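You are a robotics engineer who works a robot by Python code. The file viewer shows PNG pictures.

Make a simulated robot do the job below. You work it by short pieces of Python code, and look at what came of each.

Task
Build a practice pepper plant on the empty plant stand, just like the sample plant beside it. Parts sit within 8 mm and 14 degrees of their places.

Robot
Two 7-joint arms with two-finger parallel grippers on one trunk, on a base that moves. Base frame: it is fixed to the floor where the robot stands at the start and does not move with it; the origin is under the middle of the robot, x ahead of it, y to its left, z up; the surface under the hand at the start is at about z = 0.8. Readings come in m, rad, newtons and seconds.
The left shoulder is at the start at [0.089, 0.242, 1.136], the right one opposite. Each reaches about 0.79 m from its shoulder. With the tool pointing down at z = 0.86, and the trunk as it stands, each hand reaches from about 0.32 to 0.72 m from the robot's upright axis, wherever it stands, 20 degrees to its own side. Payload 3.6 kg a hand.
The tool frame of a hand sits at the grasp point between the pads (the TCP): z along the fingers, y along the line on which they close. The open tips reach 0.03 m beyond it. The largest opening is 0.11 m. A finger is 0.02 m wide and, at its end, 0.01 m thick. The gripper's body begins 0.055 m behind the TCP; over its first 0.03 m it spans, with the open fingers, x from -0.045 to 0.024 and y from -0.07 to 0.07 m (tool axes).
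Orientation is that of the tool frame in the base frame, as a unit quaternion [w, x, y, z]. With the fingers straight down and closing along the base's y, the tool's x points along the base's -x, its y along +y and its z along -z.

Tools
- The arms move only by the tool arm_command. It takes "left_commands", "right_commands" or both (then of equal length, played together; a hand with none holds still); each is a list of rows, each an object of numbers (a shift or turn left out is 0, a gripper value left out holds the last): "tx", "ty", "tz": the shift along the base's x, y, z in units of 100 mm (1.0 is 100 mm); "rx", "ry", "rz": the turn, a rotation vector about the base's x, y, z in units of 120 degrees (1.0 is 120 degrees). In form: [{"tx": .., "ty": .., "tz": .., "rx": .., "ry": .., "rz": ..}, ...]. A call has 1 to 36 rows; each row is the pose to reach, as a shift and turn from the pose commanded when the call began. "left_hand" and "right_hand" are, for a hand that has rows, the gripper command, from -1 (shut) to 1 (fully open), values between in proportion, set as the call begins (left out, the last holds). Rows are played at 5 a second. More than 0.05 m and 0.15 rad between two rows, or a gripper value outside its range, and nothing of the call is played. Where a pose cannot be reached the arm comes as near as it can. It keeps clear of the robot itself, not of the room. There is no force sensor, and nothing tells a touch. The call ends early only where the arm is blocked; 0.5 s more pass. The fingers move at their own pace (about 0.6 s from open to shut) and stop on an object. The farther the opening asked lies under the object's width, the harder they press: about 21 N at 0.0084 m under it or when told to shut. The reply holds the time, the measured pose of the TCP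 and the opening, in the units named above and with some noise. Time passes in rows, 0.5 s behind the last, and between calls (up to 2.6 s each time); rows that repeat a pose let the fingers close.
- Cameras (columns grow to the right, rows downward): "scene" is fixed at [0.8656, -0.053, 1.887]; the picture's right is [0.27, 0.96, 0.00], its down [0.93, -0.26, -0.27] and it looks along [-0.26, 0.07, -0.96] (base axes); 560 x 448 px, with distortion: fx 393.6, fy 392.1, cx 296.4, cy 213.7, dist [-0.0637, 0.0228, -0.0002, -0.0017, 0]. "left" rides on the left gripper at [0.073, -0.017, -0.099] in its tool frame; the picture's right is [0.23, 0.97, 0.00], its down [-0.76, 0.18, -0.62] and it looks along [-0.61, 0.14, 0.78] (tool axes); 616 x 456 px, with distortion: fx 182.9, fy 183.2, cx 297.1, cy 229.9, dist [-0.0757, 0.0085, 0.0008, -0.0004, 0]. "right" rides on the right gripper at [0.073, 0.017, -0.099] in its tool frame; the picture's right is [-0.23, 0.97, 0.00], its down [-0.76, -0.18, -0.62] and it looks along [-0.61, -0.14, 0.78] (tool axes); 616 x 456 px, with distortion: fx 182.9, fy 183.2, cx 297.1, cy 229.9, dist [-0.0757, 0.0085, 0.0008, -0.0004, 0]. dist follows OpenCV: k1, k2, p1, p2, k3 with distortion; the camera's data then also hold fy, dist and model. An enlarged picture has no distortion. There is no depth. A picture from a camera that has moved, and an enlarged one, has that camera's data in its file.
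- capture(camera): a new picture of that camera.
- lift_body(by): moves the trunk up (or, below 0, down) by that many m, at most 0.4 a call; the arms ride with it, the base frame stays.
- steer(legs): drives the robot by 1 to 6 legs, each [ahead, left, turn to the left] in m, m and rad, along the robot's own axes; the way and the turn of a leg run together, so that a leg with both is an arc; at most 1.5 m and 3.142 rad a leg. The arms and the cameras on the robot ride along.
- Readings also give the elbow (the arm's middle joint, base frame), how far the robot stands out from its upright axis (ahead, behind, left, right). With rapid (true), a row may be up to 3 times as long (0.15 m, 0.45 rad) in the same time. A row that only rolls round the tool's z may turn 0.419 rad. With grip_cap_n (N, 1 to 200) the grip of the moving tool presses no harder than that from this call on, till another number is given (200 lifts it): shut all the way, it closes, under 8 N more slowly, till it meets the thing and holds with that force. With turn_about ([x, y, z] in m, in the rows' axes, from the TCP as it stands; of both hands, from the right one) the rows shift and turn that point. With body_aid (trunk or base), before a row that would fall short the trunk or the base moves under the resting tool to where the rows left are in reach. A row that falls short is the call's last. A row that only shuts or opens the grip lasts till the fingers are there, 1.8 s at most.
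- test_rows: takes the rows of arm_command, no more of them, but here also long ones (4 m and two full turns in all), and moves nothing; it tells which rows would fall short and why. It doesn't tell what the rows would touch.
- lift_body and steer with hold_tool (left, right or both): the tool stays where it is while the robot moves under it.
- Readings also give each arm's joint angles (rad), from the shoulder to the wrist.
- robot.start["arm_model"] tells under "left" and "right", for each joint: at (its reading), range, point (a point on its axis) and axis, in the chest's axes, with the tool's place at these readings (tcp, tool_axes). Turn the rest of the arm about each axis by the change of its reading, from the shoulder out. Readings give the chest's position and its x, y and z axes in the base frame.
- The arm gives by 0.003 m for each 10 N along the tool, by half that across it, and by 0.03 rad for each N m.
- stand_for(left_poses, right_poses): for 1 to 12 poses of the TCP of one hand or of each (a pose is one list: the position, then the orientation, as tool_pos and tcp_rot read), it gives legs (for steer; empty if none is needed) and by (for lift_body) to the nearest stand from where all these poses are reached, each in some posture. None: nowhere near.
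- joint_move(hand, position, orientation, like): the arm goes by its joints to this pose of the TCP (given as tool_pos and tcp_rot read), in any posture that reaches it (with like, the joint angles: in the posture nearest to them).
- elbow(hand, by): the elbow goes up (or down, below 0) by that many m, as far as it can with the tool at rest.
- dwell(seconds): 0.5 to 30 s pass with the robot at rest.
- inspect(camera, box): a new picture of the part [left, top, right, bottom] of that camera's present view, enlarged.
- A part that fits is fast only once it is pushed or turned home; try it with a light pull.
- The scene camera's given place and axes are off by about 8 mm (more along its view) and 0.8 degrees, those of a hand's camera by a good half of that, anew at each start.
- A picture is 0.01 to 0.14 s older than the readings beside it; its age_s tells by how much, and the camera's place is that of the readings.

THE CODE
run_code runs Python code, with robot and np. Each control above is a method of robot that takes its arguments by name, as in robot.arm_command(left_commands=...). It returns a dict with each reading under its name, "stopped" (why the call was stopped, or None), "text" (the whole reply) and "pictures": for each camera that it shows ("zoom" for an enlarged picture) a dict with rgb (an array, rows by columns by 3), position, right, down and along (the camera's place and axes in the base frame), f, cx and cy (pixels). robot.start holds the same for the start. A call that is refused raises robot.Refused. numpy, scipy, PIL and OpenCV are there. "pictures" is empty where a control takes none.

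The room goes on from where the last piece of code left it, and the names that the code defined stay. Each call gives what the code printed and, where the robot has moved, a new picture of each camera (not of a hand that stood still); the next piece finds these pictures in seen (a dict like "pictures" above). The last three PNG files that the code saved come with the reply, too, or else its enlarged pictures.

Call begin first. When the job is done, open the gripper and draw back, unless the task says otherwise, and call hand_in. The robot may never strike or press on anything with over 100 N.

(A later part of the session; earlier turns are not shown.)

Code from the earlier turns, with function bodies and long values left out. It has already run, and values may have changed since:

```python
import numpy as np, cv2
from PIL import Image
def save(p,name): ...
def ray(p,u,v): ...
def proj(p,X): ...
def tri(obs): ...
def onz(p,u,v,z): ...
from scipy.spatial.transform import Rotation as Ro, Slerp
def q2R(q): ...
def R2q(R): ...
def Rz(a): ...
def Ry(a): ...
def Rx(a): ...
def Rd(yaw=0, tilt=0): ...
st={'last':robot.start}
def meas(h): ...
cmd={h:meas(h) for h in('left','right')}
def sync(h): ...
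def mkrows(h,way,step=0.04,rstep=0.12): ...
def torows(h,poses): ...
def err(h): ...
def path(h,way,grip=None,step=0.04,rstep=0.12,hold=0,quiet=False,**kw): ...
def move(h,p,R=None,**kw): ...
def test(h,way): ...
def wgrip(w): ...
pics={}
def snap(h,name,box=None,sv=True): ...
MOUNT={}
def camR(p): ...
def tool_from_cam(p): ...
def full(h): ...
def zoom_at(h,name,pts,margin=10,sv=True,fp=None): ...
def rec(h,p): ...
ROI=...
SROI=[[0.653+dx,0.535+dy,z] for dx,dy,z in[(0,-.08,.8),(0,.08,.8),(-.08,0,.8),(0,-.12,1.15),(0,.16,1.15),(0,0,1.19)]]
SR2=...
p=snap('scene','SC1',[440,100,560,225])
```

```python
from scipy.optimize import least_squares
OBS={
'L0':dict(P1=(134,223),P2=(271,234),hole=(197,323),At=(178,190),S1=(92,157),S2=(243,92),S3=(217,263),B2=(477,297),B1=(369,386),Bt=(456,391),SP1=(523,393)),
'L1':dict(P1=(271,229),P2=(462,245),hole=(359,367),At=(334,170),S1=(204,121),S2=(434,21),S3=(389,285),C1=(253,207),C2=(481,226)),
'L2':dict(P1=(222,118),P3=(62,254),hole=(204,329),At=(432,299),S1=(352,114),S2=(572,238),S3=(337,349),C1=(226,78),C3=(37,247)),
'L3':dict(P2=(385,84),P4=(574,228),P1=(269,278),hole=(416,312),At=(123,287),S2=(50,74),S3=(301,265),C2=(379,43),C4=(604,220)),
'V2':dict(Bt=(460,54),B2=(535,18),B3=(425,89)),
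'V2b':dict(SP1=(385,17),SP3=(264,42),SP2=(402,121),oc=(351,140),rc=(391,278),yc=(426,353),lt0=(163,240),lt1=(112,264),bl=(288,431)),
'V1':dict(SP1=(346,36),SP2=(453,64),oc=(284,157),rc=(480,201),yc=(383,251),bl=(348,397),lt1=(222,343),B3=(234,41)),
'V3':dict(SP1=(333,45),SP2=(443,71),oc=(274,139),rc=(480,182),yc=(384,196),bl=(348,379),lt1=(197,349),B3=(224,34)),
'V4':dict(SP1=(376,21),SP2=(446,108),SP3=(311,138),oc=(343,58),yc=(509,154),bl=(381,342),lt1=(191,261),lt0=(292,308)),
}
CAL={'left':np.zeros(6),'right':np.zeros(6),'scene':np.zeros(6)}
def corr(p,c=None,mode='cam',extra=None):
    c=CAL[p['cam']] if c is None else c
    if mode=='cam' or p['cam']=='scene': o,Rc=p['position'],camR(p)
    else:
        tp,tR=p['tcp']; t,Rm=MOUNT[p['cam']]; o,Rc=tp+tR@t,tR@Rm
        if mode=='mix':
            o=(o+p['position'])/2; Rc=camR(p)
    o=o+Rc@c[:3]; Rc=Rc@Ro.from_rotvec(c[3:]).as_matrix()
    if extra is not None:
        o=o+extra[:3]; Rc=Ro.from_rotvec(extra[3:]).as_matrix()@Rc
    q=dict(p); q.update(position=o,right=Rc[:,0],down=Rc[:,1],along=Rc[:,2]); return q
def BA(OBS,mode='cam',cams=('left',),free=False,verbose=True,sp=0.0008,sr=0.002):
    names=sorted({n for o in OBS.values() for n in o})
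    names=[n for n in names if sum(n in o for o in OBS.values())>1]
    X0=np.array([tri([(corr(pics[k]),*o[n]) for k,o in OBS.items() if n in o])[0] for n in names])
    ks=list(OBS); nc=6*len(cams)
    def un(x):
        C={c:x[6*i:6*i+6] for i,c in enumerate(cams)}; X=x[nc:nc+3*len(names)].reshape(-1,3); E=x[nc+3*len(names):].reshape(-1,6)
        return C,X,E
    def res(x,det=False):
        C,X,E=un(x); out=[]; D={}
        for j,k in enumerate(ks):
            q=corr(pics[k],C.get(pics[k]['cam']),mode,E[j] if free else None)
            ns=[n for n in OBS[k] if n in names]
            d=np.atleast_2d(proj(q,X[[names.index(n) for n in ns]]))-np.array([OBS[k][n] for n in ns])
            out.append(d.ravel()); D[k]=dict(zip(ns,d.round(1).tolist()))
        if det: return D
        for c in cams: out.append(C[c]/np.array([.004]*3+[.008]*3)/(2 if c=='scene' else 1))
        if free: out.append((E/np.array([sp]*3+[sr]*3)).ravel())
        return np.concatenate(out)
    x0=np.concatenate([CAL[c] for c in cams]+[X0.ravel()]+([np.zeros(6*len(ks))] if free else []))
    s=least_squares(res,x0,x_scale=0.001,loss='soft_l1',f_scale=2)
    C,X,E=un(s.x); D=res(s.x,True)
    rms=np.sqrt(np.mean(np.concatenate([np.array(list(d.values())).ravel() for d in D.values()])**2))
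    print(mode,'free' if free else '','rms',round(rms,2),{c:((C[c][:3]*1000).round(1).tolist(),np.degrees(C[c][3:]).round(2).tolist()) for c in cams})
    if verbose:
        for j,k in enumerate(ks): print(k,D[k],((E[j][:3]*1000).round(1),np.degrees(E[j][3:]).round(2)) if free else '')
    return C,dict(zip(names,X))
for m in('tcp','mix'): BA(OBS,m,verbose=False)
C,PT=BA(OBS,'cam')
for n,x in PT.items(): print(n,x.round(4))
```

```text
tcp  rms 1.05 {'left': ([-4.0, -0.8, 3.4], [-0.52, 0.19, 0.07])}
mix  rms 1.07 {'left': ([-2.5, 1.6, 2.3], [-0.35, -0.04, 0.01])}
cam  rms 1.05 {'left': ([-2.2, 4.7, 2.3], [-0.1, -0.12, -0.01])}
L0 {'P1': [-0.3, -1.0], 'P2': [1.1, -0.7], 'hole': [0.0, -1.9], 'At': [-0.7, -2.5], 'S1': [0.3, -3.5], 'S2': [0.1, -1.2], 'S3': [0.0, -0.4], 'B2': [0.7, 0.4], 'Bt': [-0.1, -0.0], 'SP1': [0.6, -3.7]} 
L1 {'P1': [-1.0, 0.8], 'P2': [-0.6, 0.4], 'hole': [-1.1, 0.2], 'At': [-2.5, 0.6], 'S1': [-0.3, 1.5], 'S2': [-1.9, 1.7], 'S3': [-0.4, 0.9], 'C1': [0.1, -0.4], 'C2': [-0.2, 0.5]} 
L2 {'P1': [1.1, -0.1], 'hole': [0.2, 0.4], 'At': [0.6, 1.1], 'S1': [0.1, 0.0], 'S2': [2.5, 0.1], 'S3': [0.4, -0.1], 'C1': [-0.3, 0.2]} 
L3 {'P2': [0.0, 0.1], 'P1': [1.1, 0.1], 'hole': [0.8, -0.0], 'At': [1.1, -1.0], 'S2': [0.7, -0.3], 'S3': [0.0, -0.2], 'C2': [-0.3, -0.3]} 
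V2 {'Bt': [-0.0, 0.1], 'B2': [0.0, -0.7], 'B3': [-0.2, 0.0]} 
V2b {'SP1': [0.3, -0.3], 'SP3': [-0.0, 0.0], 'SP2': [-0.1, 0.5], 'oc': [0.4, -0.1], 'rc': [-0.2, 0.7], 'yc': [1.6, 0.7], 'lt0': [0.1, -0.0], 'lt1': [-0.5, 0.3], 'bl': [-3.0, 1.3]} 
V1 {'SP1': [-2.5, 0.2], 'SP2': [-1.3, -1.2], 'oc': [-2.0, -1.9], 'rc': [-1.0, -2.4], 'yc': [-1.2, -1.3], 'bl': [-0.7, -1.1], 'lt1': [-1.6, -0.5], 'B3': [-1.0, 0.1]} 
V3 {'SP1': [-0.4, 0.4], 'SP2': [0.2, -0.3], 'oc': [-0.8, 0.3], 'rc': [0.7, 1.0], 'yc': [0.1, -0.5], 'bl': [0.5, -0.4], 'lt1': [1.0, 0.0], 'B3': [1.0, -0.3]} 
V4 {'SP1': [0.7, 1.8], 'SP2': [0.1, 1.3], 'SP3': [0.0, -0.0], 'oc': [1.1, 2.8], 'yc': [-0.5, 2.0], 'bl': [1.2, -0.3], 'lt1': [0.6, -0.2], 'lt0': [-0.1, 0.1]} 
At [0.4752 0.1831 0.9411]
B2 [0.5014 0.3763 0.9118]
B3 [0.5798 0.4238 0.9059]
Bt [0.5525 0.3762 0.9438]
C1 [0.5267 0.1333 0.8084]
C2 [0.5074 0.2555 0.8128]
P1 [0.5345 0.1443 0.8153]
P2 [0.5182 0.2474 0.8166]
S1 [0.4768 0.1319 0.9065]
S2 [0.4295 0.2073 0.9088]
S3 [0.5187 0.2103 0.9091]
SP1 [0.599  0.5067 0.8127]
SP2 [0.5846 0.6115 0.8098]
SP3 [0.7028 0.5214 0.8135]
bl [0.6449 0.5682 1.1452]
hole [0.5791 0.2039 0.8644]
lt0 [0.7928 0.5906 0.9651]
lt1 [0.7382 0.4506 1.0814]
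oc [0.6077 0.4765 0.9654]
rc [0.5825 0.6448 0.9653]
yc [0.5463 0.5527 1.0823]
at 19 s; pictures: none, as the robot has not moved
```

```python
CAL['left']=C['left']
path('left',[([0.5,0.36,1.28],Rd(15,15)),([0.45,0.30,1.15],Rd(0,0))])
PEP=[[0.526,-0.2555,0.88],[0.493,-0.0467,0.88],[0.46,-0.29,0.95],[0.43,-0.02,0.95],[0.46,-0.29,0.82],[0.43,-0.02,0.82]]
p=zoom_at('right','R0',PEP); rec('right',p)
test('right',[([0.60,-0.12,1.08],Rd(8,10))])
move('right',[0.62,-0.12,1.06],Rd(8,10))
LEA=[[0.72,-0.24,0.83],[0.67,0.02,0.88],[0.82,-0.24,0.88],[0.8,-0.05,0.88]]
p=zoom_at('right','R1',LEA); rec('right',p)
p=zoom_at('right','R1b',[[0.679,-0.0,0.86]],margin=38)
```

```text
left pos [0.4487, 0.3007, 1.1477] err [-1.3  0.7 -2.3] [ 0.23 -0.46  0.  ] w 0.1097 q [2.499, 0.988, -1.862, 1.822, 2.834, -2.246, 1.63]
cam-meas [0.1 1.  1.6] [ 0.01  0.02 -0.  ]  cam-cmd [0.2 0.8 1.7] [ 0.01  0.02 -0.  ]
every row is in reach
right pos [0.6205, -0.1202, 1.0609] err [ 0.5 -0.2  0.9] [ 0.11  0.   -0.05] w 0.11 q [2.049, 0.36, -1.686, 1.225, -2.009, 1.833, -2.998]
cam-meas [ 1.2  1.  -0.4] [-0.06  0.09 -0.08]  cam-cmd [1.7 0.8 0.5] [ 0.05  0.1  -0.13]
at 23 s; pictures: scene, right, left, R0.png, R1.png, R1b.png
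```

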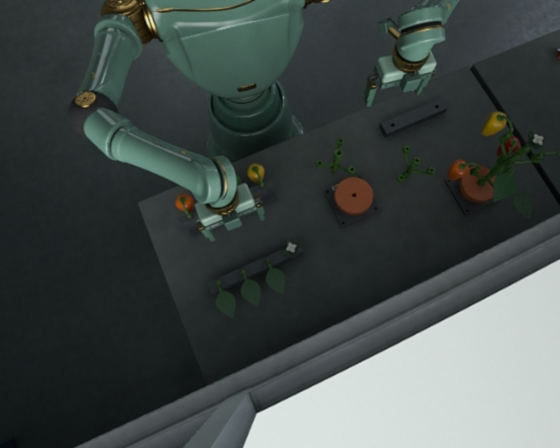

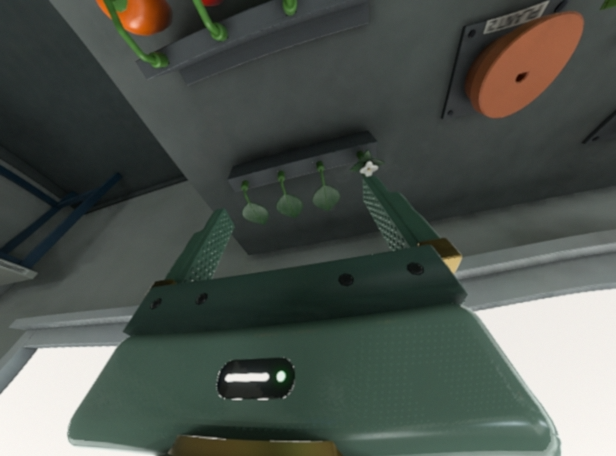

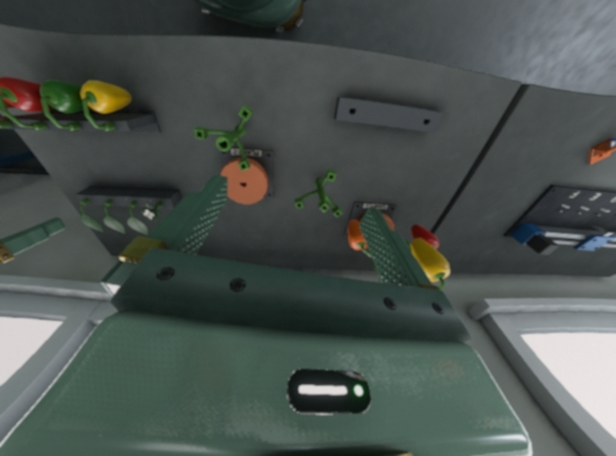

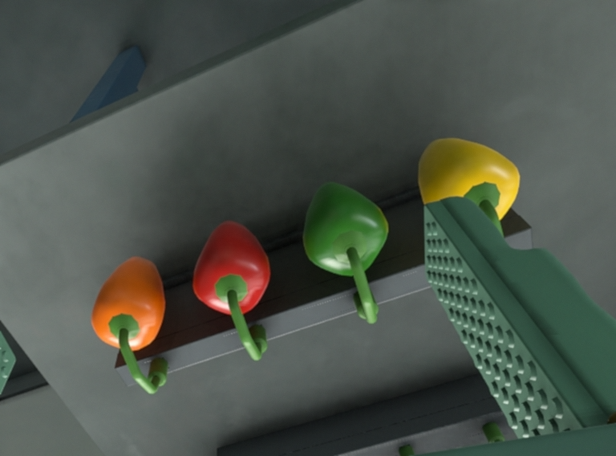

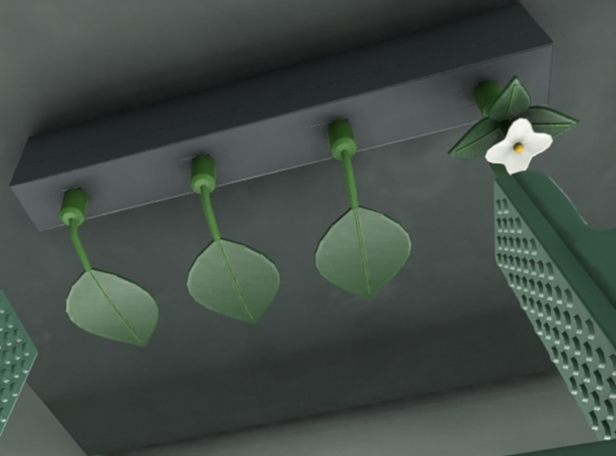

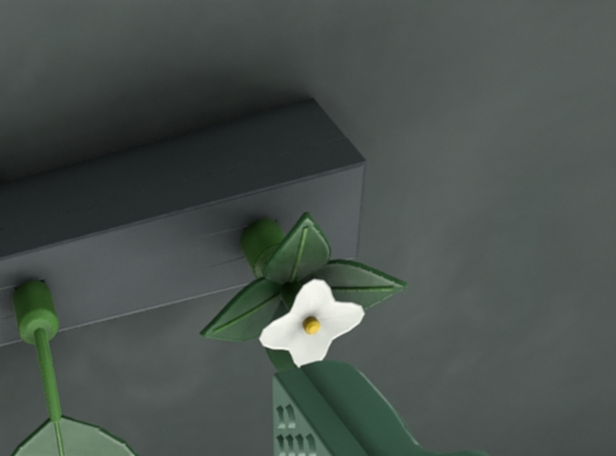

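```python
def pose(p,R): return [float(x) for x in p]+R2q(R)
c=np.array([0.579,0.204,0])
def sock(a,z): return c+[0.052*np.cos(np.radians(a)),0.052*np.sin(np.radians(a)),z]
RP=[pose([0.526,-0.2555,0.96],Rd(188.5)),pose([0.72,-0.227,0.87],Rd(188.5)),pose(sock(128.5,0.96),Rd(128.5)),pose(sock(8.5,0.96),Rd(188.5)),pose(sock(68.5,1.13),Rd(248.5)),pose(sock(308.5,1.13),Rd(128.5)),pose(sock(188.5,1.13),Rd(188.5)),pose(c+[0,0,1.17],Rd(188.5))]
LP=[pose([0.5525,0.376,0.95],Rd(0)),pose([0.475,0.183,0.94],Rd(0)),pose(c+[0,0,1.13],Rd(0))]
r=robot.stand_for(left_poses=LP,right_poses=RP); print(r['text'])
r=robot.stand_for(right_poses=RP); print(r['text'])
```

```text
legs: [[0.15, 0.15, 0.0], [0.0, 0.0, 0.262]]
by: 0.0
legs: [[0.225, 0.15, 0.0]]
by: 0.0
at 23 s; pictures: scene
```

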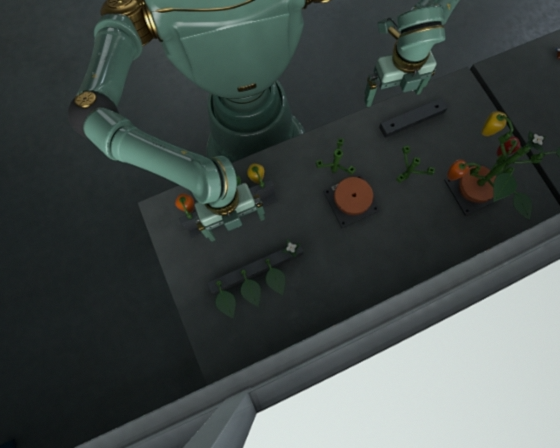

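```python
move('right',[0.45,-0.18,1.10],Rd(-20,0))
test('left',[([0.27,0.36,1.02],Rd(-70,0))])
move('left',[0.27,0.36,1.05],Rd(-70,0))
p=snap('left','B0',[100,0,500,260])
```

```text
right pos [0.4519, -0.1773, 1.1018] err [1.9 2.7 1.8] [ 0.23 -0.04 -0.04] w 0.11 q [2.175, 0.738, -1.566, 1.892, -1.941, 2.154, -2.353]
left hand would fall short: row 7 (row 7: joint 4 at its end (1 is at the shoulder); short by 0.018 m and 0.087 rad; the last pose is in reach with the trunk moved by -0.1 m; with body_aid the robot looks for a place from which the rows are in reach)
left pos [0.3088, 0.3469, 1.0716] err [ 38.8 -13.1  21.6] [-0.1  -0.35 15.64] w 0.1097 q [2.623, 1.515, -1.96, 2.403, 2.827, -2.339, 0.852]
at 28 s; pictures: scene, right, left, B0.png
```

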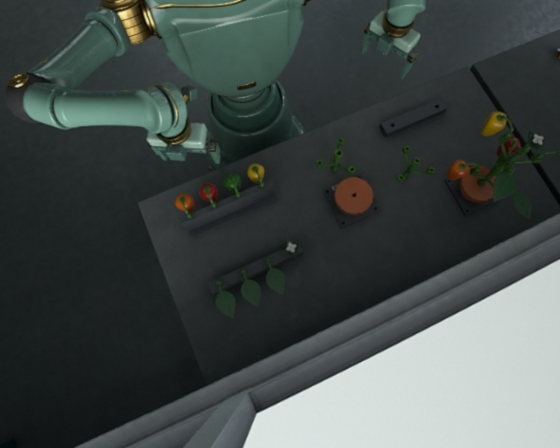

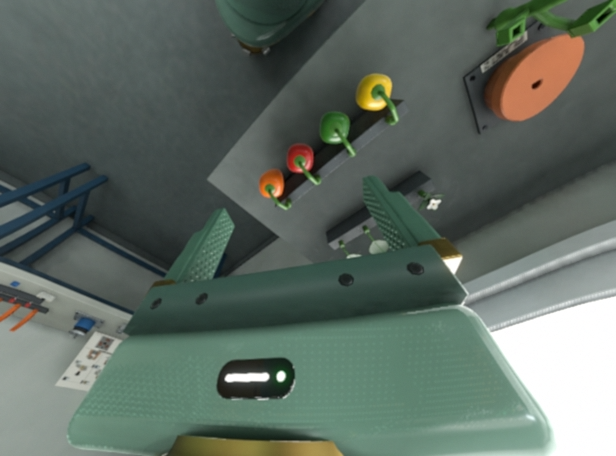

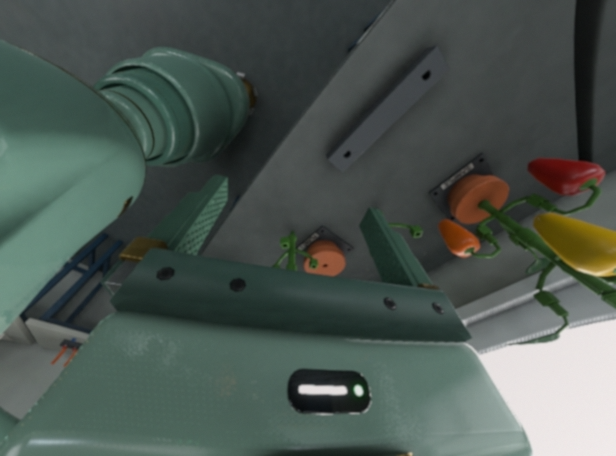

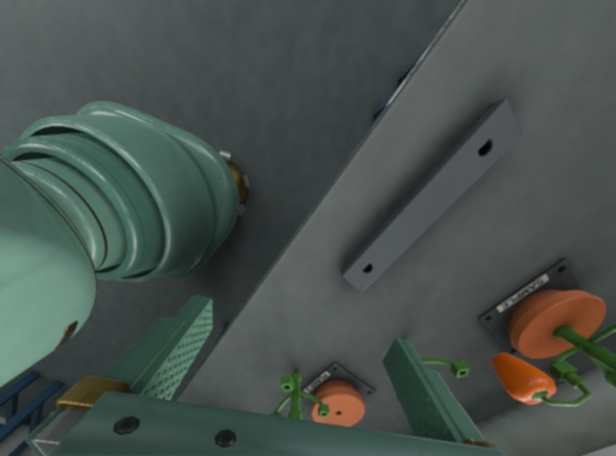

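```python
print(st['last']['text'])
sync('left')
q=corr(pics['B0']); print(q['position'])
for uv in[(170,408),(250,298),(330,185),(460,8)]: print('edge',onz(q,*uv,0.805),'floor',onz(q,*uv,0.0))
for uv in[(240,200),(225,240),(190,275),(160,280),(135,280)]: print(uv,[onz(q,*uv,z)[:2] for z in(0.05,0.3,0.5,0.8)])
print('chest',[onz(q,95,290,z) for z in(0.9,1.0)])
print('legs',onz(q,222,328,0),onz(q,378,115,0))
```

```text
t: 27.6
left_tool_pos: [0.3088, 0.3469, 1.0716]
left_tcp_rot: [0.003, 0.457, 0.89, 0.001]
left_gripper_width: 0.1097
left_joint angles: [2.623, 1.515, -1.96, 2.403, 2.827, -2.339, 0.852]
left_elbow: [0.1243, 0.5492, 1.1696]
left hand out of reach, approached as far as the arm can: row 9 (row 9: joint 1, 5 at its end (1 is at the shoulder); short by 0.009 m and 0.052 rad)
right_tool_pos: [0.451, -0.1783, 1.101]
right_tcp_rot: [-0.001, 0.174, 0.985, 0.001]
right_gripper_width: 0.11
right_joint angles: [2.124, 0.74, -1.55, 1.897, -1.97, 2.15, -2.347]
right_elbow: [0.3192, -0.4292, 1.2352]
left joints allow a turn about the tool's z of: [3.84, -2.094]
trunk travel left (down, up): [-0.253, 0.51]
robot x, y, heading: [0.0027, -0.0012, 0.001]
stands out: [0.506, 0.27, 0.618, 0.493]
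chest position: [0.0677, 0.0002, 1.1475]
chest axes: [[0.9826, 0.0, -0.1856], [0.0001, 1.0, 0.0001], [0.1856, -0.0001, 0.9826]]
[0.25436548 0.39145022 1.17143643]
edge [ 0.3653 -0.1205  0.805 ] floor [ 0.6091 -1.2451  0.    ]
edge [0.3127 0.2267 0.805 ] floor [ 0.4409 -0.1353  0.    ]
edge [0.2825 0.4123 0.805 ] floor [0.3443 0.4582 0.    ]
edge [0.2591 0.5761 0.805 ] floor [0.2696 0.9817 0.    ]
(240, 200) [array([0.1451, 0.163 ]), array([0.1694, 0.2139]), array([0.1889, 0.2547]), array([0.2182, 0.3158])]
(225, 240) [array([0.1922, 0.0047]), array([0.206 , 0.0909]), array([0.2171, 0.1599]), array([0.2338, 0.2633])]
(190, 275) [array([ 0.1739, -0.238 ]), array([ 0.1918, -0.0977]), array([0.2062, 0.0146]), array([0.2277, 0.183 ])]
(160, 280) [array([ 0.0927, -0.3654]), array([ 0.1287, -0.1967]), array([ 0.1576, -0.0617]), array([0.2008, 0.1408])]
(135, 280) [array([ 0.0144, -0.4544]), array([ 0.0679, -0.2659]), array([ 0.1107, -0.115 ]), array([0.1749, 0.1113])]
chest [array([0.1704, 0.1396, 0.9   ]), array([0.2013, 0.2324, 1.    ])]
legs [ 0.4524 -0.3905  0.    ] [0.3011 0.6973 0.    ]
at 28 s; pictures: none, as the robot has not moved
```

```python
def path(h,way,grip=None,step=0.04,rstep=0.12,hold=0,quiet=False,check=True,**kw):
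    poses=mkrows(h,way,step,rstep); poses+= [poses[-1]]*hold
    while poses:
        ch,poses=poses[:30],poses[30:]
        a={h+'_commands':torows(h,ch)}
        if check:
            t=robot.test_rows(**a)['text']
            if 'every row is in reach' not in t: raise RuntimeError(t)
        if grip is not None: a[h+'_hand']=float(grip)
        r=robot.arm_command(**a,**kw); st['last']=r; cmd[h]=ch[-1]
        if r['stopped'] or 'out of reach' in r['text'] or 'short' in r['text']:
            print(r['text']); print('err',err(h)); sync(h); raise RuntimeError('stopped: '+str(r['stopped']))
    if not quiet: print(h,'pos',r[h+'_tool_pos'],'err',*err(h),'w',r[h+'_gripper_width'],'q',r[h+'_joint angles'])
    return r
def syncall(r):
    st['last']=r; sync('left'); sync('right')
path('left',[([0.40,0.28,1.15],Rd(-20)),([0.42,0.16,1.15],Rd(0))])
r=robot.steer(legs=[[0.0,0.12,0.0],[0.085,0,0.0],[0,0,0.2]]); syncall(r); print(r['text'])
```

```text
left pos [0.4215, 0.1586, 1.1501] err [ 1.5 -1.4  0.1] [-0.    0.46  0.  ] w 0.1097 q [2.628, 0.634, -2.0, 1.897, 2.836, -1.827, 1.663]
t: 33.5
left_tool_pos: [0.4641, 0.3611, 1.1494]
left_tcp_rot: [-0.003, -0.099, 0.995, -0.003]
left_gripper_width: 0.1097
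left_joint angles: [2.627, 0.639, -1.998, 1.901, 2.833, -1.826, 1.66]
left_elbow: [0.2648, 0.5703, 1.3396]
right_tool_pos: [0.5609, 0.0352, 1.1021]
right_tcp_rot: [0.001, 0.075, 0.997, 0.002]
right_gripper_width: 0.11
right_joint angles: [2.128, 0.74, -1.548, 1.897, -1.969, 2.152, -2.349]
right_elbow: [0.4819, -0.2398, 1.236]
trunk travel left (down, up): [-0.26, 0.503]
robot x, y, heading: [0.0849, 0.1205, 0.2]
stands out: [0.506, 0.316, 0.478, 0.492]
chest position: [0.1497, 0.1342, 1.1475]
chest axes: [[0.963, 0.1952, -0.186], [-0.1987, 0.9801, -0.0003], [0.1822, 0.0373, 0.9826]]
at 33 s; pictures: scene, right, left
```

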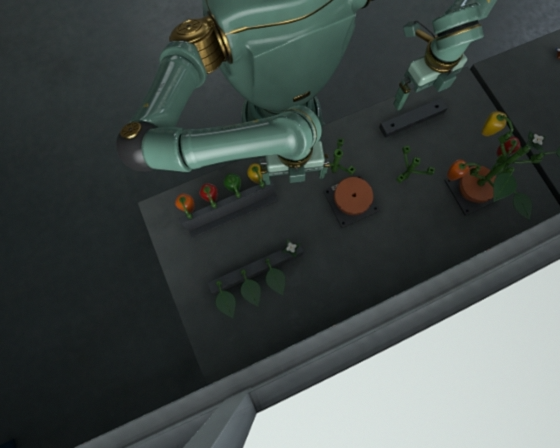

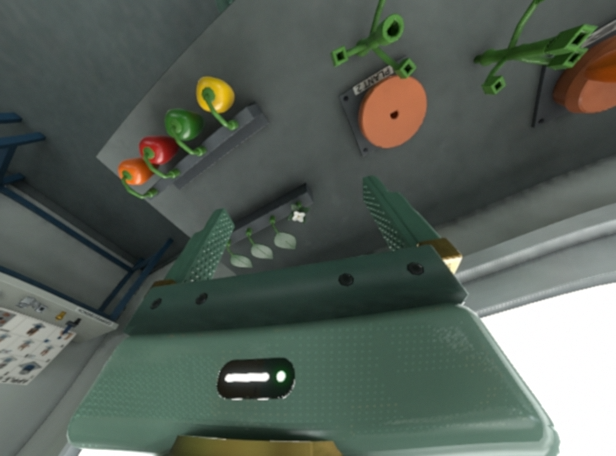

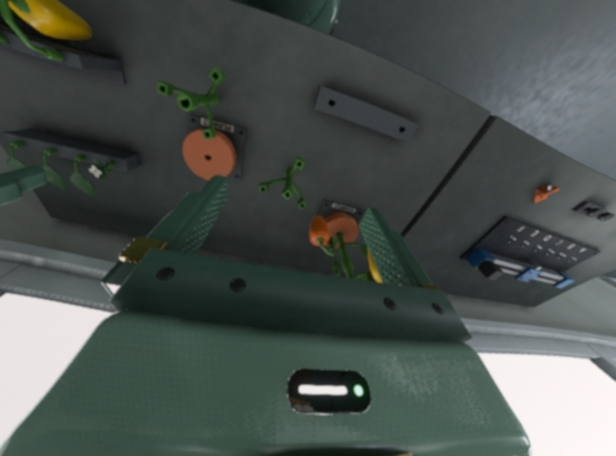

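```python
p=zoom_at('right','R2',ROI,margin=8); rec('right',p)
move('right',[0.60,0.12,1.06],Rd(-70,0)); p=zoom_at('right','R3',ROI,margin=8); rec('right',p)
move('right',[0.52,0.10,1.07],Rd(-160,0)); p=zoom_at('right','R4',ROI,margin=8); rec('right',p)
```

```text
cam-meas [-0.8  0.9 -0.1] [-0.14  0.28 -0.05]  cam-cmd [-0.8  0.9 -0.1] [-0.14  0.28 -0.05]
right pos [0.5996, 0.1206, 1.0583] err [-0.4  0.6 -1.7] [-0.16 -0.03 -0.21] w 0.11 q [1.944, 0.459, -1.489, 1.628, -2.133, 2.142, -1.269]
cam-meas [1.3 2.9 1.2] [0.13 0.23 0.04]  cam-cmd [ 0.9  3.5 -0.5] [-0.03  0.2  -0.17]
right pos [0.5188, 0.1002, 1.0691] err [-1.2  0.2 -0.9] [ 0.02 -0.11 -0.19] w 0.11 q [1.817, 0.529, -1.246, 1.97, -2.29, 2.395, 0.426]
cam-meas [2.1 0.  0.5] [ 0.12 -0.19 -0.03]  cam-cmd [ 0.9  0.2 -0.4] [ 0.14 -0.3  -0.22]
at 39 s; pictures: scene, right, R2.png, R3.png, R4.png
```

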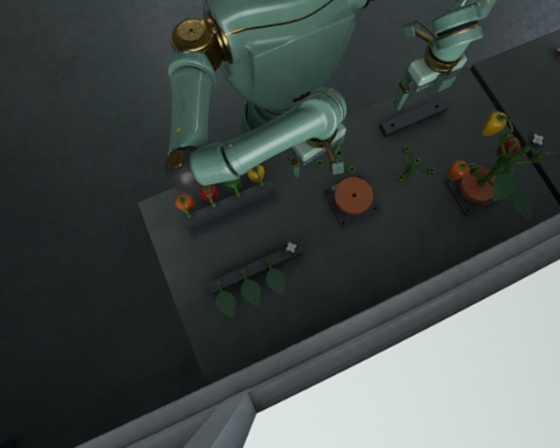

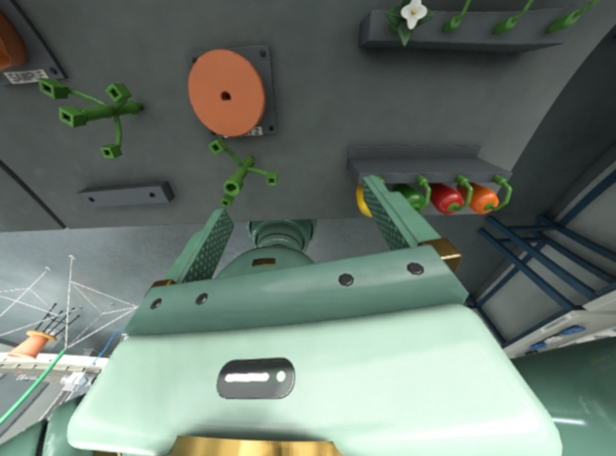

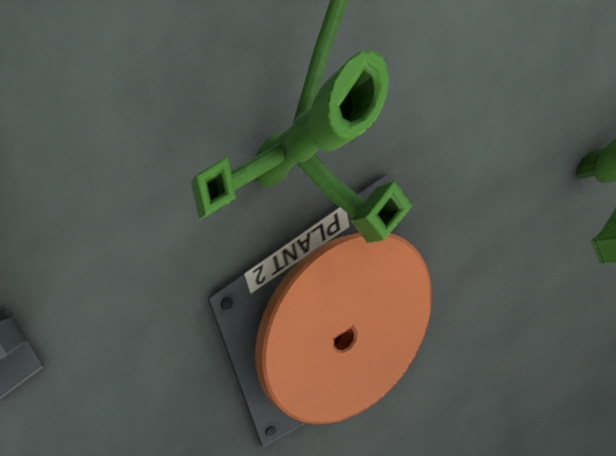

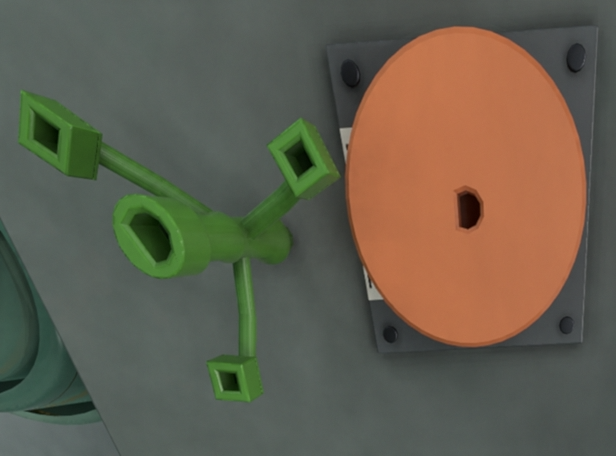

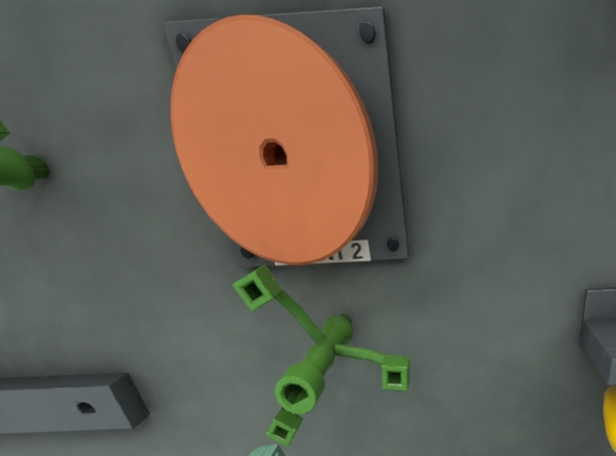

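```python
OBS['R2']=dict(P1=(226,303),P3=(270,431),C1=(209,298),C3=(263,446),C2=(386,176),hole=(345,338),At=(358,96),S1=(213,188),S3=(389,210))
OBS['R3']=dict(P2=(350,73),P4=(576,57),P1=(390,334),P3=(566,325),C2=(327,45),C4=(598,26),C1=(379,352),C3=(582,342),hole=(467,209),At=(149,236),S2=(46,133),S3=(296,157),S1=(227,381))
OBS['R4']=dict(P3=(367,32),P4=(183,41),P1=(392,243),C3=(383,7),C4=(164,22),C1=(407,258),hole=(273,153),At=(296,394),S1=(395,377),S2=(280,432),S3=(252,292))
move('right',[0.56,-0.06,1.07],Rd(-171.5,0))
move('left',[0.55,0.22,1.04],Rd(-30,0)); p=zoom_at('left','L4',ROI,margin=8); rec('left',p)
move('left',[0.52,0.20,1.04],Rd(-120,0)); p=zoom_at('left','L5',ROI,margin=8); rec('left',p)
move('left',[0.50,0.20,1.04],Rd(-170,0)); p=zoom_at('left','L6',ROI,margin=8); rec('left',p)
```

```text
right pos [0.5571, -0.0623, 1.0706] err [-2.9 -2.3  0.6] [ 0.22  0.13 -0.01] w 0.11 q [1.855, 1.04, -1.283, 2.049, -2.244, 2.384, 0.204]
left pos [0.5507, 0.2183, 1.0387] err [ 0.7 -1.7 -1.3] [ 0.28  0.16 -0.02] w 0.1097 q [2.161, 0.19, -1.799, 1.571, 2.498, -1.728, 1.115]
cam-meas [-1.3 -0.2 -0.1] [-0.11 -0.04 -0.02]  cam-cmd [-0.6 -1.9 -1.4] [ 0.17  0.12 -0.04]
left pos [0.5199, 0.1983, 1.0397] err [-0.1 -1.7 -0.3] [-0.11  0.2  -0.51] w 0.1097 q [1.915, 0.197, -1.471, 1.679, 2.442, -2.072, -0.099]
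cam-meas [-1.3  0.4 -1.2] [0.14 0.03 0.03]  cam-cmd [-1.4 -1.3 -1.5] [ 0.03  0.23 -0.48]
left pos [0.5011, 0.1992, 1.0407] err [ 1.1 -0.8  0.7] [-0.03  0.34 -0.02] w 0.1097 q [1.777, 0.192, -1.311, 1.761, 2.491, -2.306, -0.738]
cam-meas [-0.9 -0.1  0.3] [-0.02 -0.11 -0.03]  cam-cmd [ 0.2 -0.9  1. ] [-0.05  0.23 -0.04]
at 47 s; pictures: scene, right, left, L4.png, L5.png, L6.png
```

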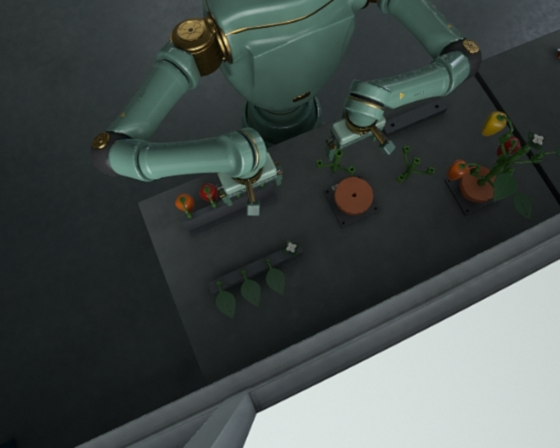

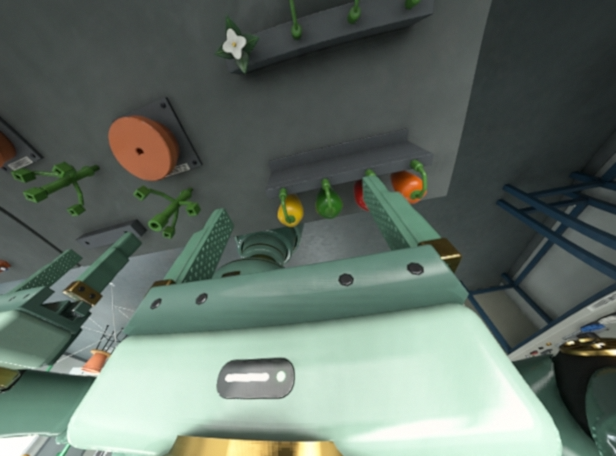

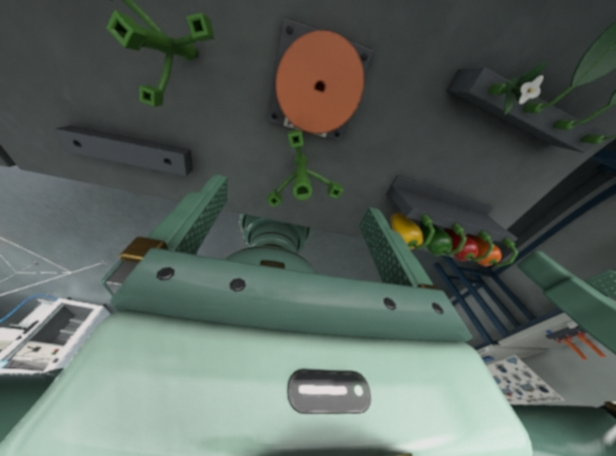

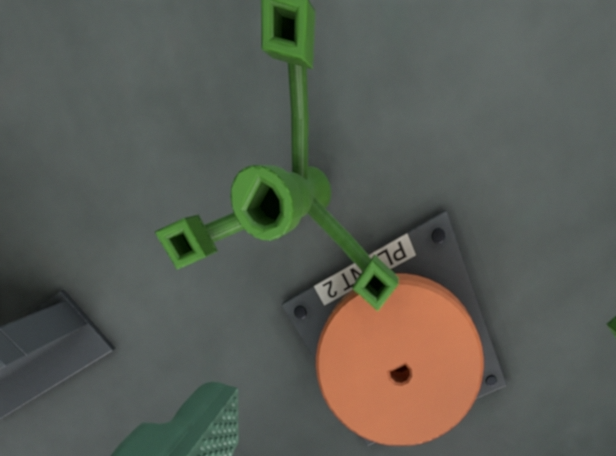

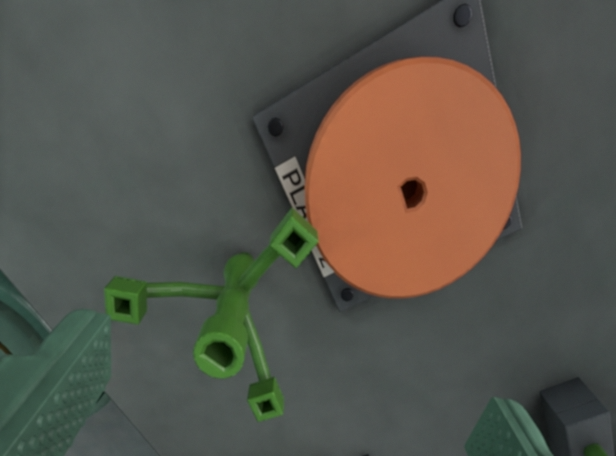

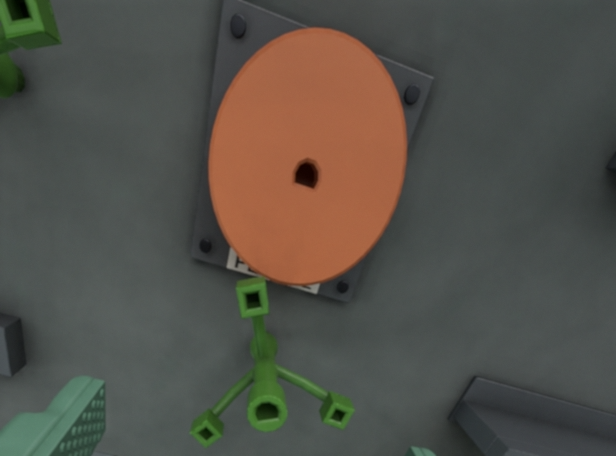

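```python
OBS['L4']=dict(P1=(300,312),P2=(438,235),P4=(491,380),C1=(283,304),C2=(446,211),C4=(506,384),hole=(400,374),At=(262,203),S1=(179,245),S2=(285,26),S3=(374,287))
OBS['L5']=dict(P2=(275,127),P4=(462,15),P1=(346,295),C2=(253,118),C3=(522,230),hole=(413,192),At=(219,355),S1=(265,405),S2=(122,305),S3=(294,241))
OBS['L6']=dict(P4=(238,26),P3=(412,94),P2=(205,245),P1=(343,287),C3=(433,76),C2=(192,258),hole=(306,173),At=(267,412),S1=(338,414),S2=(206,432),S3=(253,300))
O2={k:v for k,v in OBS.items() if k[0] in 'LR'}
for m in('tcp','mix','cam'): BA(O2,m,cams=('left','right'),verbose=False)
C,PT2=BA(O2,'cam',cams=('left','right'),free=True)
for n,x in PT2.items(): print(n,x.round(4))
```

```text
tcp  rms 1.33 {'left': ([-2.8, 0.4, 0.6], [-0.55, 0.0, 0.17]), 'right': ([4.3, 2.5, -1.8], [0.45, -0.49, 0.2])}
mix  rms 1.34 {'left': ([-2.3, 0.8, 0.6], [-0.53, 0.02, 0.0]), 'right': ([3.6, 2.4, -1.5], [0.13, -0.19, 0.09])}
cam  rms 1.52 {'left': ([-2.3, 0.3, 1.1], [-0.5, 0.08, -0.2]), 'right': ([2.5, 1.8, -0.5], [0.05, 0.04, -0.15])}
cam free rms 0.69 {'left': ([-2.5, 1.1, 1.7], [-0.3, 0.17, -0.2]), 'right': ([3.6, 1.5, 0.3], [0.1, -0.25, 0.07])}
L0 {'P1': [-0.3, 0.3], 'P2': [0.7, 0.3], 'hole': [0.5, -0.6], 'At': [-0.3, -0.7], 'S1': [-1.0, -1.6], 'S2': [0.1, 1.0], 'S3': [0.3, 1.1]} (array([-0.3, -0.2,  0.2]), array([-0.  ,  0.02, -0.04]))
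L1 {'P1': [-0.1, -0.0], 'P2': [-0.0, -0.5], 'hole': [0.4, -0.3], 'At': [-0.4, -0.3], 'S1': [-1.1, 0.4], 'S2': [-0.1, 1.3], 'S3': [1.3, 0.1], 'C1': [0.4, -0.8], 'C2': [-0.2, 0.0]} (array([ 1.2, -0.2, -0.1]), array([-0.03, -0.03,  0.02]))
L2 {'P1': [0.9, -0.5], 'P3': [0.4, -0.0], 'hole': [0.1, 0.3], 'At': [-0.1, 0.6], 'S1': [-0.5, -0.1], 'S2': [0.2, -1.0], 'S3': [-0.0, -0.7], 'C1': [-0.3, 1.2], 'C3': [-0.8, 0.6]} (array([ 0.4, -0. ,  0.1]), array([ 0.02, -0.11,  0.08]))
L3 {'P2': [-0.1, -0.1], 'P4': [1.1, -0.0], 'P1': [0.1, 0.2], 'hole': [0.2, 0.2], 'At': [-0.2, -0.6], 'S2': [0.7, -0.1], 'S3': [-1.0, 0.3], 'C2': [-0.4, 0.6], 'C4': [-0.2, -0.6]} (array([-0.2,  0.2, -0.3]), array([ 0.03, -0.02,  0.01]))
R2 {'P1': [0.5, 0.2], 'P3': [0.5, 0.3], 'C1': [-0.9, -0.2], 'C3': [-0.8, -0.0], 'C2': [-0.4, -1.4], 'hole': [-0.3, 1.7], 'At': [-0.6, 0.2], 'S1': [2.3, -1.3], 'S3': [0.2, 0.5]} (array([-0.2,  0.3,  0.2]), array([ 0.02,  0.06, -0.05]))
R3 {'P2': [-0.1, -0.2], 'P4': [0.2, -0.0], 'P1': [-0.3, -0.3], 'P3': [0.2, 0.3], 'C2': [-0.2, 0.7], 'C4': [-0.6, 0.4], 'C1': [-0.2, -0.6], 'C3': [-0.6, 0.2], 'hole': [0.7, -0.6], 'At': [-0.5, 0.3], 'S2': [-0.6, -0.2], 'S3': [0.3, 0.2], 'S1': [1.5, -0.2]} (array([-0.5, -0.4, -0.2]), array([-0.06,  0.12, -0.02]))
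R4 {'P3': [0.3, -0.1], 'P4': [0.7, 2.0], 'P1': [0.4, 1.0], 'C3': [-0.3, -0.6], 'C4': [-0.9, -0.6], 'C1': [1.3, -1.2], 'hole': [0.3, 0.5], 'At': [-1.0, 0.5], 'S1': [-0.2, 0.0], 'S2': [0.4, -0.3], 'S3': [-0.2, -0.8]} (array([-0. , -0.5,  0. ]), array([-0.12, -0.  ,  0.05]))
L4 {'P1': [-0.2, 0.3], 'P2': [-0.1, 0.6], 'P4': [0.1, 0.7], 'C1': [-0.9, -0.3], 'C2': [-0.3, 0.0], 'C4': [-0.3, 0.4], 'hole': [0.7, 0.3], 'At': [0.1, 1.3], 'S1': [1.6, -1.0], 'S2': [-0.9, -0.9], 'S3': [0.8, -0.7]} (array([-0.1,  0.8,  0.3]), array([ 0.03, -0.01, -0.03]))
L5 {'P2': [0.3, -0.0], 'P4': [0.6, 0.3], 'P1': [1.2, -0.2], 'C2': [-0.4, -1.1], 'C3': [-0.2, -1.9], 'hole': [-0.3, 0.4], 'At': [-0.3, -0.7], 'S1': [0.2, 1.2], 'S2': [-0.1, 0.0], 'S3': [-0.4, 1.4]} (array([0.4, 0.3, 0.5]), array([ 0.08, -0.08,  0.05]))
L6 {'P4': [-0.3, -0.2], 'P3': [-0.1, 0.2], 'P2': [0.5, 0.3], 'P1': [-0.2, -1.0], 'C3': [0.2, 1.6], 'C2': [-1.0, -2.4], 'hole': [0.4, 0.9], 'At': [0.1, -0.4], 'S1': [0.3, 0.0], 'S2': [0.4, 0.2], 'S3': [-0.3, -0.1]} (array([-0.4, -0.2, -0.6]), array([ 0.02,  0.05, -0.08]))
At [0.4744 0.1831 0.9369]
C1 [0.5268 0.1333 0.8051]
C2 [0.5072 0.2562 0.8067]
C3 [0.6497 0.1529 0.8078]
C4 [0.6299 0.2758 0.8071]
P1 [0.5346 0.1444 0.8106]
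P2 [0.5181 0.2483 0.8102]
P3 [0.6383 0.1608 0.8116]
P4 [0.6221 0.2649 0.8107]
S1 [0.4763 0.1309 0.9032]
S2 [0.4283 0.2073 0.9036]
S3 [0.5182 0.2109 0.9049]
hole [0.5793 0.2051 0.8602]
at 47 s; pictures: none, as the robot has not moved
```

```python
CAL.update(C); PT.update(PT2)
def plane_view(p,c,ex,ey,half=0.015,n=300,grid=0.005,raw=False):
    # picture of the plane through c; ex -> right, ey -> up
    q=p if raw else corr(p); s=np.linspace(-half,half,n)
    U,V=np.meshgrid(s,-s); X=np.array(c)+U[...,None]*np.array(ex)+V[...,None]*np.array(ey)
    uv=proj(q,X.reshape(-1,3)).reshape(n,n,2).astype(np.float32)
    im=cv2.remap(p['rgb'],uv[...,0],uv[...,1],cv2.INTER_CUBIC)
    g=np.percentile(im,99.5); im=(255*np.clip(im/max(g,1),0,1)**0.8).astype(np.uint8)
    if grid:
        for a in np.arange(-np.floor(half/grid),np.floor(half/grid)+1)*grid:
            for b in np.arange(-np.floor(half/grid),np.floor(half/grid)+1)*grid:
                x=(a+half)/(2*half)*(n-1); y=(b+half)/(2*half)*(n-1)
                cv2.drawMarker(im,(int(round(x)),int(round(y))),(255,0,0) if abs(a)+abs(b)<1e-9 else (255,255,255),cv2.MARKER_CROSS,11 if abs(a)+abs(b)<1e-9 else 3,1)
    return im
def dirv(a): return np.array([np.cos(np.radians(a)),np.sin(np.radians(a)),0])
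def ortho(p,c,yaw=0,**k): return plane_view(p,c,dirv(yaw),dirv(yaw+90),**k)
def sheet(ims,name,cols=3):
    h=max(i.shape[0] for i in ims); w=max(i.shape[1] for i in ims); rows=(len(ims)+cols-1)//cols
    o=np.zeros((rows*h,cols*w,3),np.uint8)
    for k,i in enumerate(ims): o[(k//cols)*h:(k//cols)*h+i.shape[0],(k%cols)*w:(k%cols)*w+i.shape[1]]=i
    Image.fromarray(o).save(name)
pa=zoom_at('left','h1',[PT['hole']],margin=30,sv=False)
sheet([ortho(pics[k],PT['hole'],9.05) for k in('h1','R3','L3')]+[ortho(pics[k],PT['At'],32.3) for k in('L4','R3','L1')]+[ortho(pics[k],PT['S3'],32.3) for k in('L4','R3','L1')],'a.png')
```

```text
at 47 s; pictures: a.png
```

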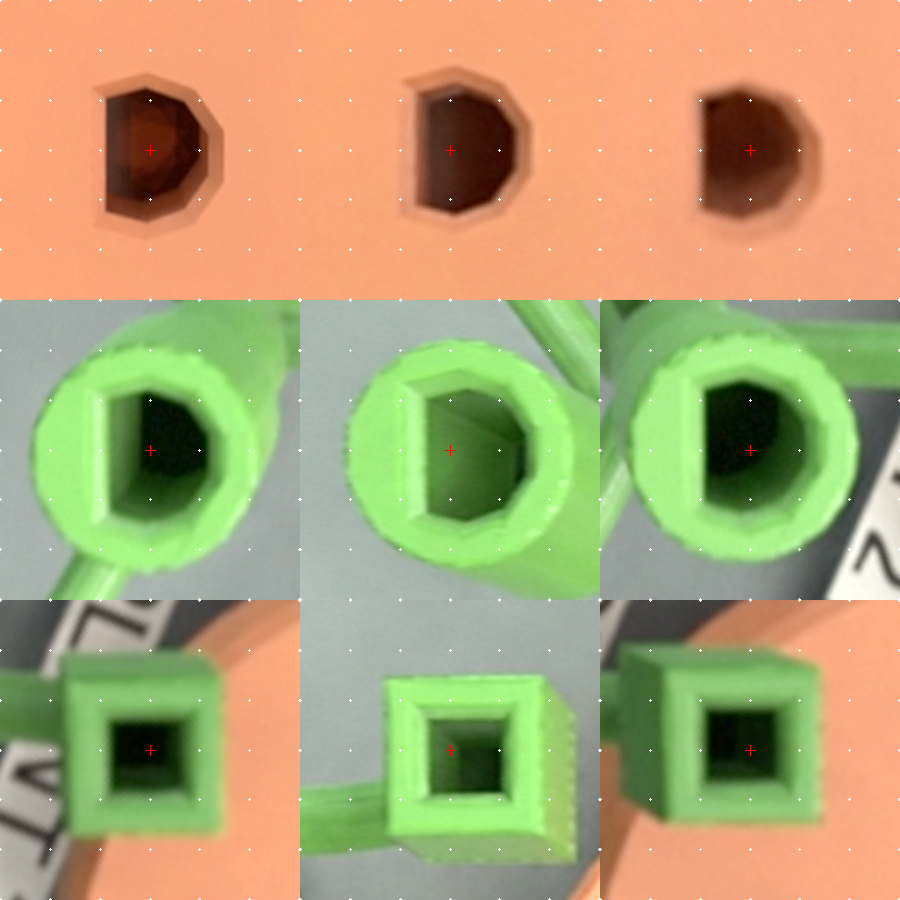

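```python
def tool(h,p=None):
    p=p or full(h); return tool_from_cam(p)
def goto(h,p,R,it=2,tol=0.0005,**kw):
    # move, then null the residual by the camera-derived tool pose
    p=np.array(p,float)
    move(h,p+off[h],R,quiet=True,**kw)
    for i in range(it+1):
        tp,tR=tool(h); e=p-tp
        if np.linalg.norm(e)<tol or i==it: break
        off[h]=off[h]+e
        move(h,p+off[h],R,quiet=True)
    print(h,'tool',tp.round(4),'e',(e*1000).round(1),'rot',np.degrees(Ro.from_matrix(tR@R.T).as_rotvec()).round(2),'off',(off[h]*1000).round(1),'meas-tool',((meas(h)[0]-tp)*1000).round(1),'w',st['last'][h+'_gripper_width'])
    return tp,tR
off={'left':np.zeros(3),'right':np.zeros(3)}
At=PT['At']
move('left',[At[0],At[1],1.03],Rd(-70),quiet=True)
move('left',[At[0],At[1],1.03],Rd(32.3),grip=wgrip(0.048))
move('right',[0.55,-0.03,1.03],Rd(-171.5))
goto('left',[At[0],At[1],0.98],Rd(32.3))
p=zoom_at('left','a',[At,At+[0,0,0.04]],margin=50)
p=zoom_at('right','b',[At+[0,0,.06],At-[0,0,0.135]],margin=25)
```

```text
left pos [0.4757, 0.1816, 1.0317] err [ 1.3 -1.5  1.7] [0.08 0.14 0.11] w 0.048 q [2.452, 0.084, -2.035, 1.838, 2.585, -1.295, 2.15]
right pos [0.5482, -0.0308, 1.0298] err [-1.8 -0.8 -0.2] [ 0.22  0.13 -0.01] w 0.11 q [1.696, 0.963, -1.241, 2.11, -2.295, 2.304, 0.365]
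left tool [0.4746 0.184  0.9802] e [-0.3 -0.9 -0.2] rot [-0.09  0.24 -0.14] off [2.1 2.3 0.5] meas-tool [ 1.2 -0.4  0.8] w 0.048
at 59 s; pictures: scene, right, left, a.png, b.png
```

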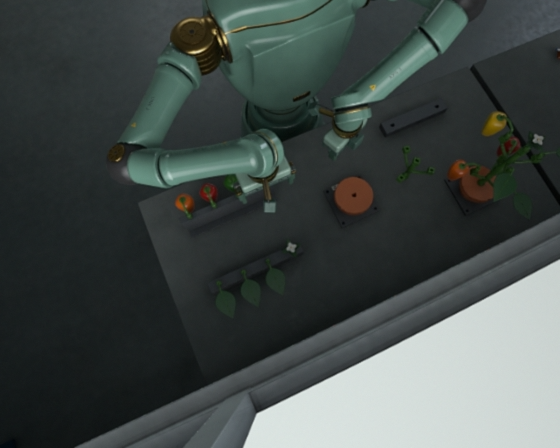

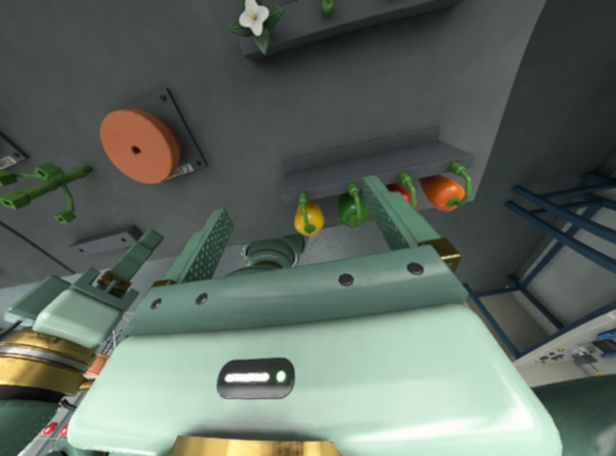

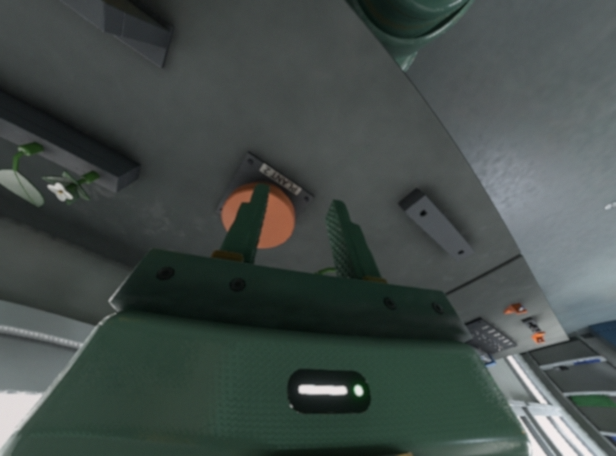

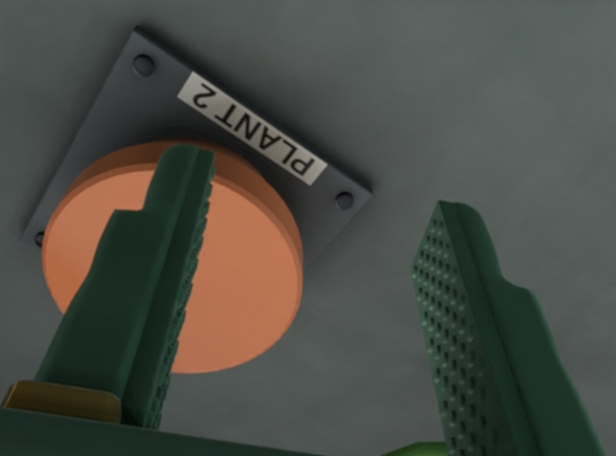

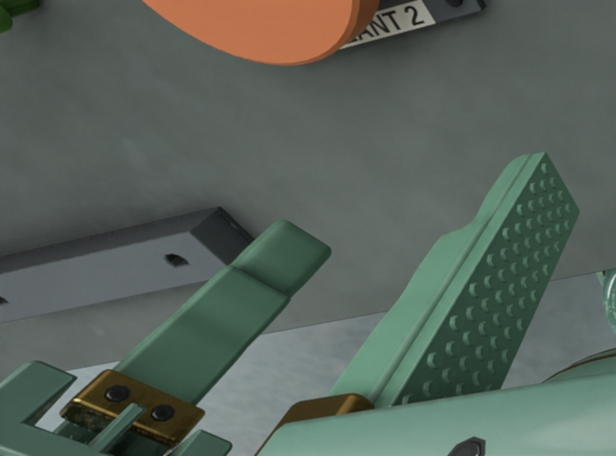

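```python
print(st['last']['text'])
p=snap('scene','a',[270,60,470,240])
p=snap('left','b',[230,200,420,330])
p=snap('right','c',[0,90,260,340])
```

```text
t: 59.1
left_tool_pos: [0.4758, 0.1836, 0.981]
left_tcp_rot: [-0.001, -0.277, 0.961, 0.0]
left_gripper_width: 0.048
left_joint angles: [2.367, 0.054, -2.096, 1.868, 2.44, -1.182, 2.168]
left_elbow: [0.3823, 0.4186, 1.3121]
right_tool_pos: [0.5483, -0.0308, 1.03]
right_tcp_rot: [-0.002, 0.997, 0.074, -0.001]
right_gripper_width: 0.11
right_joint angles: [1.696, 0.965, -1.241, 2.11, -2.295, 2.304, 0.365]
right_elbow: [0.4595, -0.2972, 1.1427]
left joints allow a turn about the tool's z of: [6.283, -1.222]
trunk travel left (down, up): [-0.26, 0.503]
robot x, y, heading: [0.0849, 0.1205, 0.198]
stands out: [0.525, 0.316, 0.309, 0.552]
chest position: [0.1486, 0.1325, 1.1489]
chest axes: [[0.9633, 0.1948, -0.1845], [-0.1982, 0.9802, 0.0001], [0.1809, 0.0365, 0.9828]]
at 59 s; pictures: a.png, b.png, c.png
```

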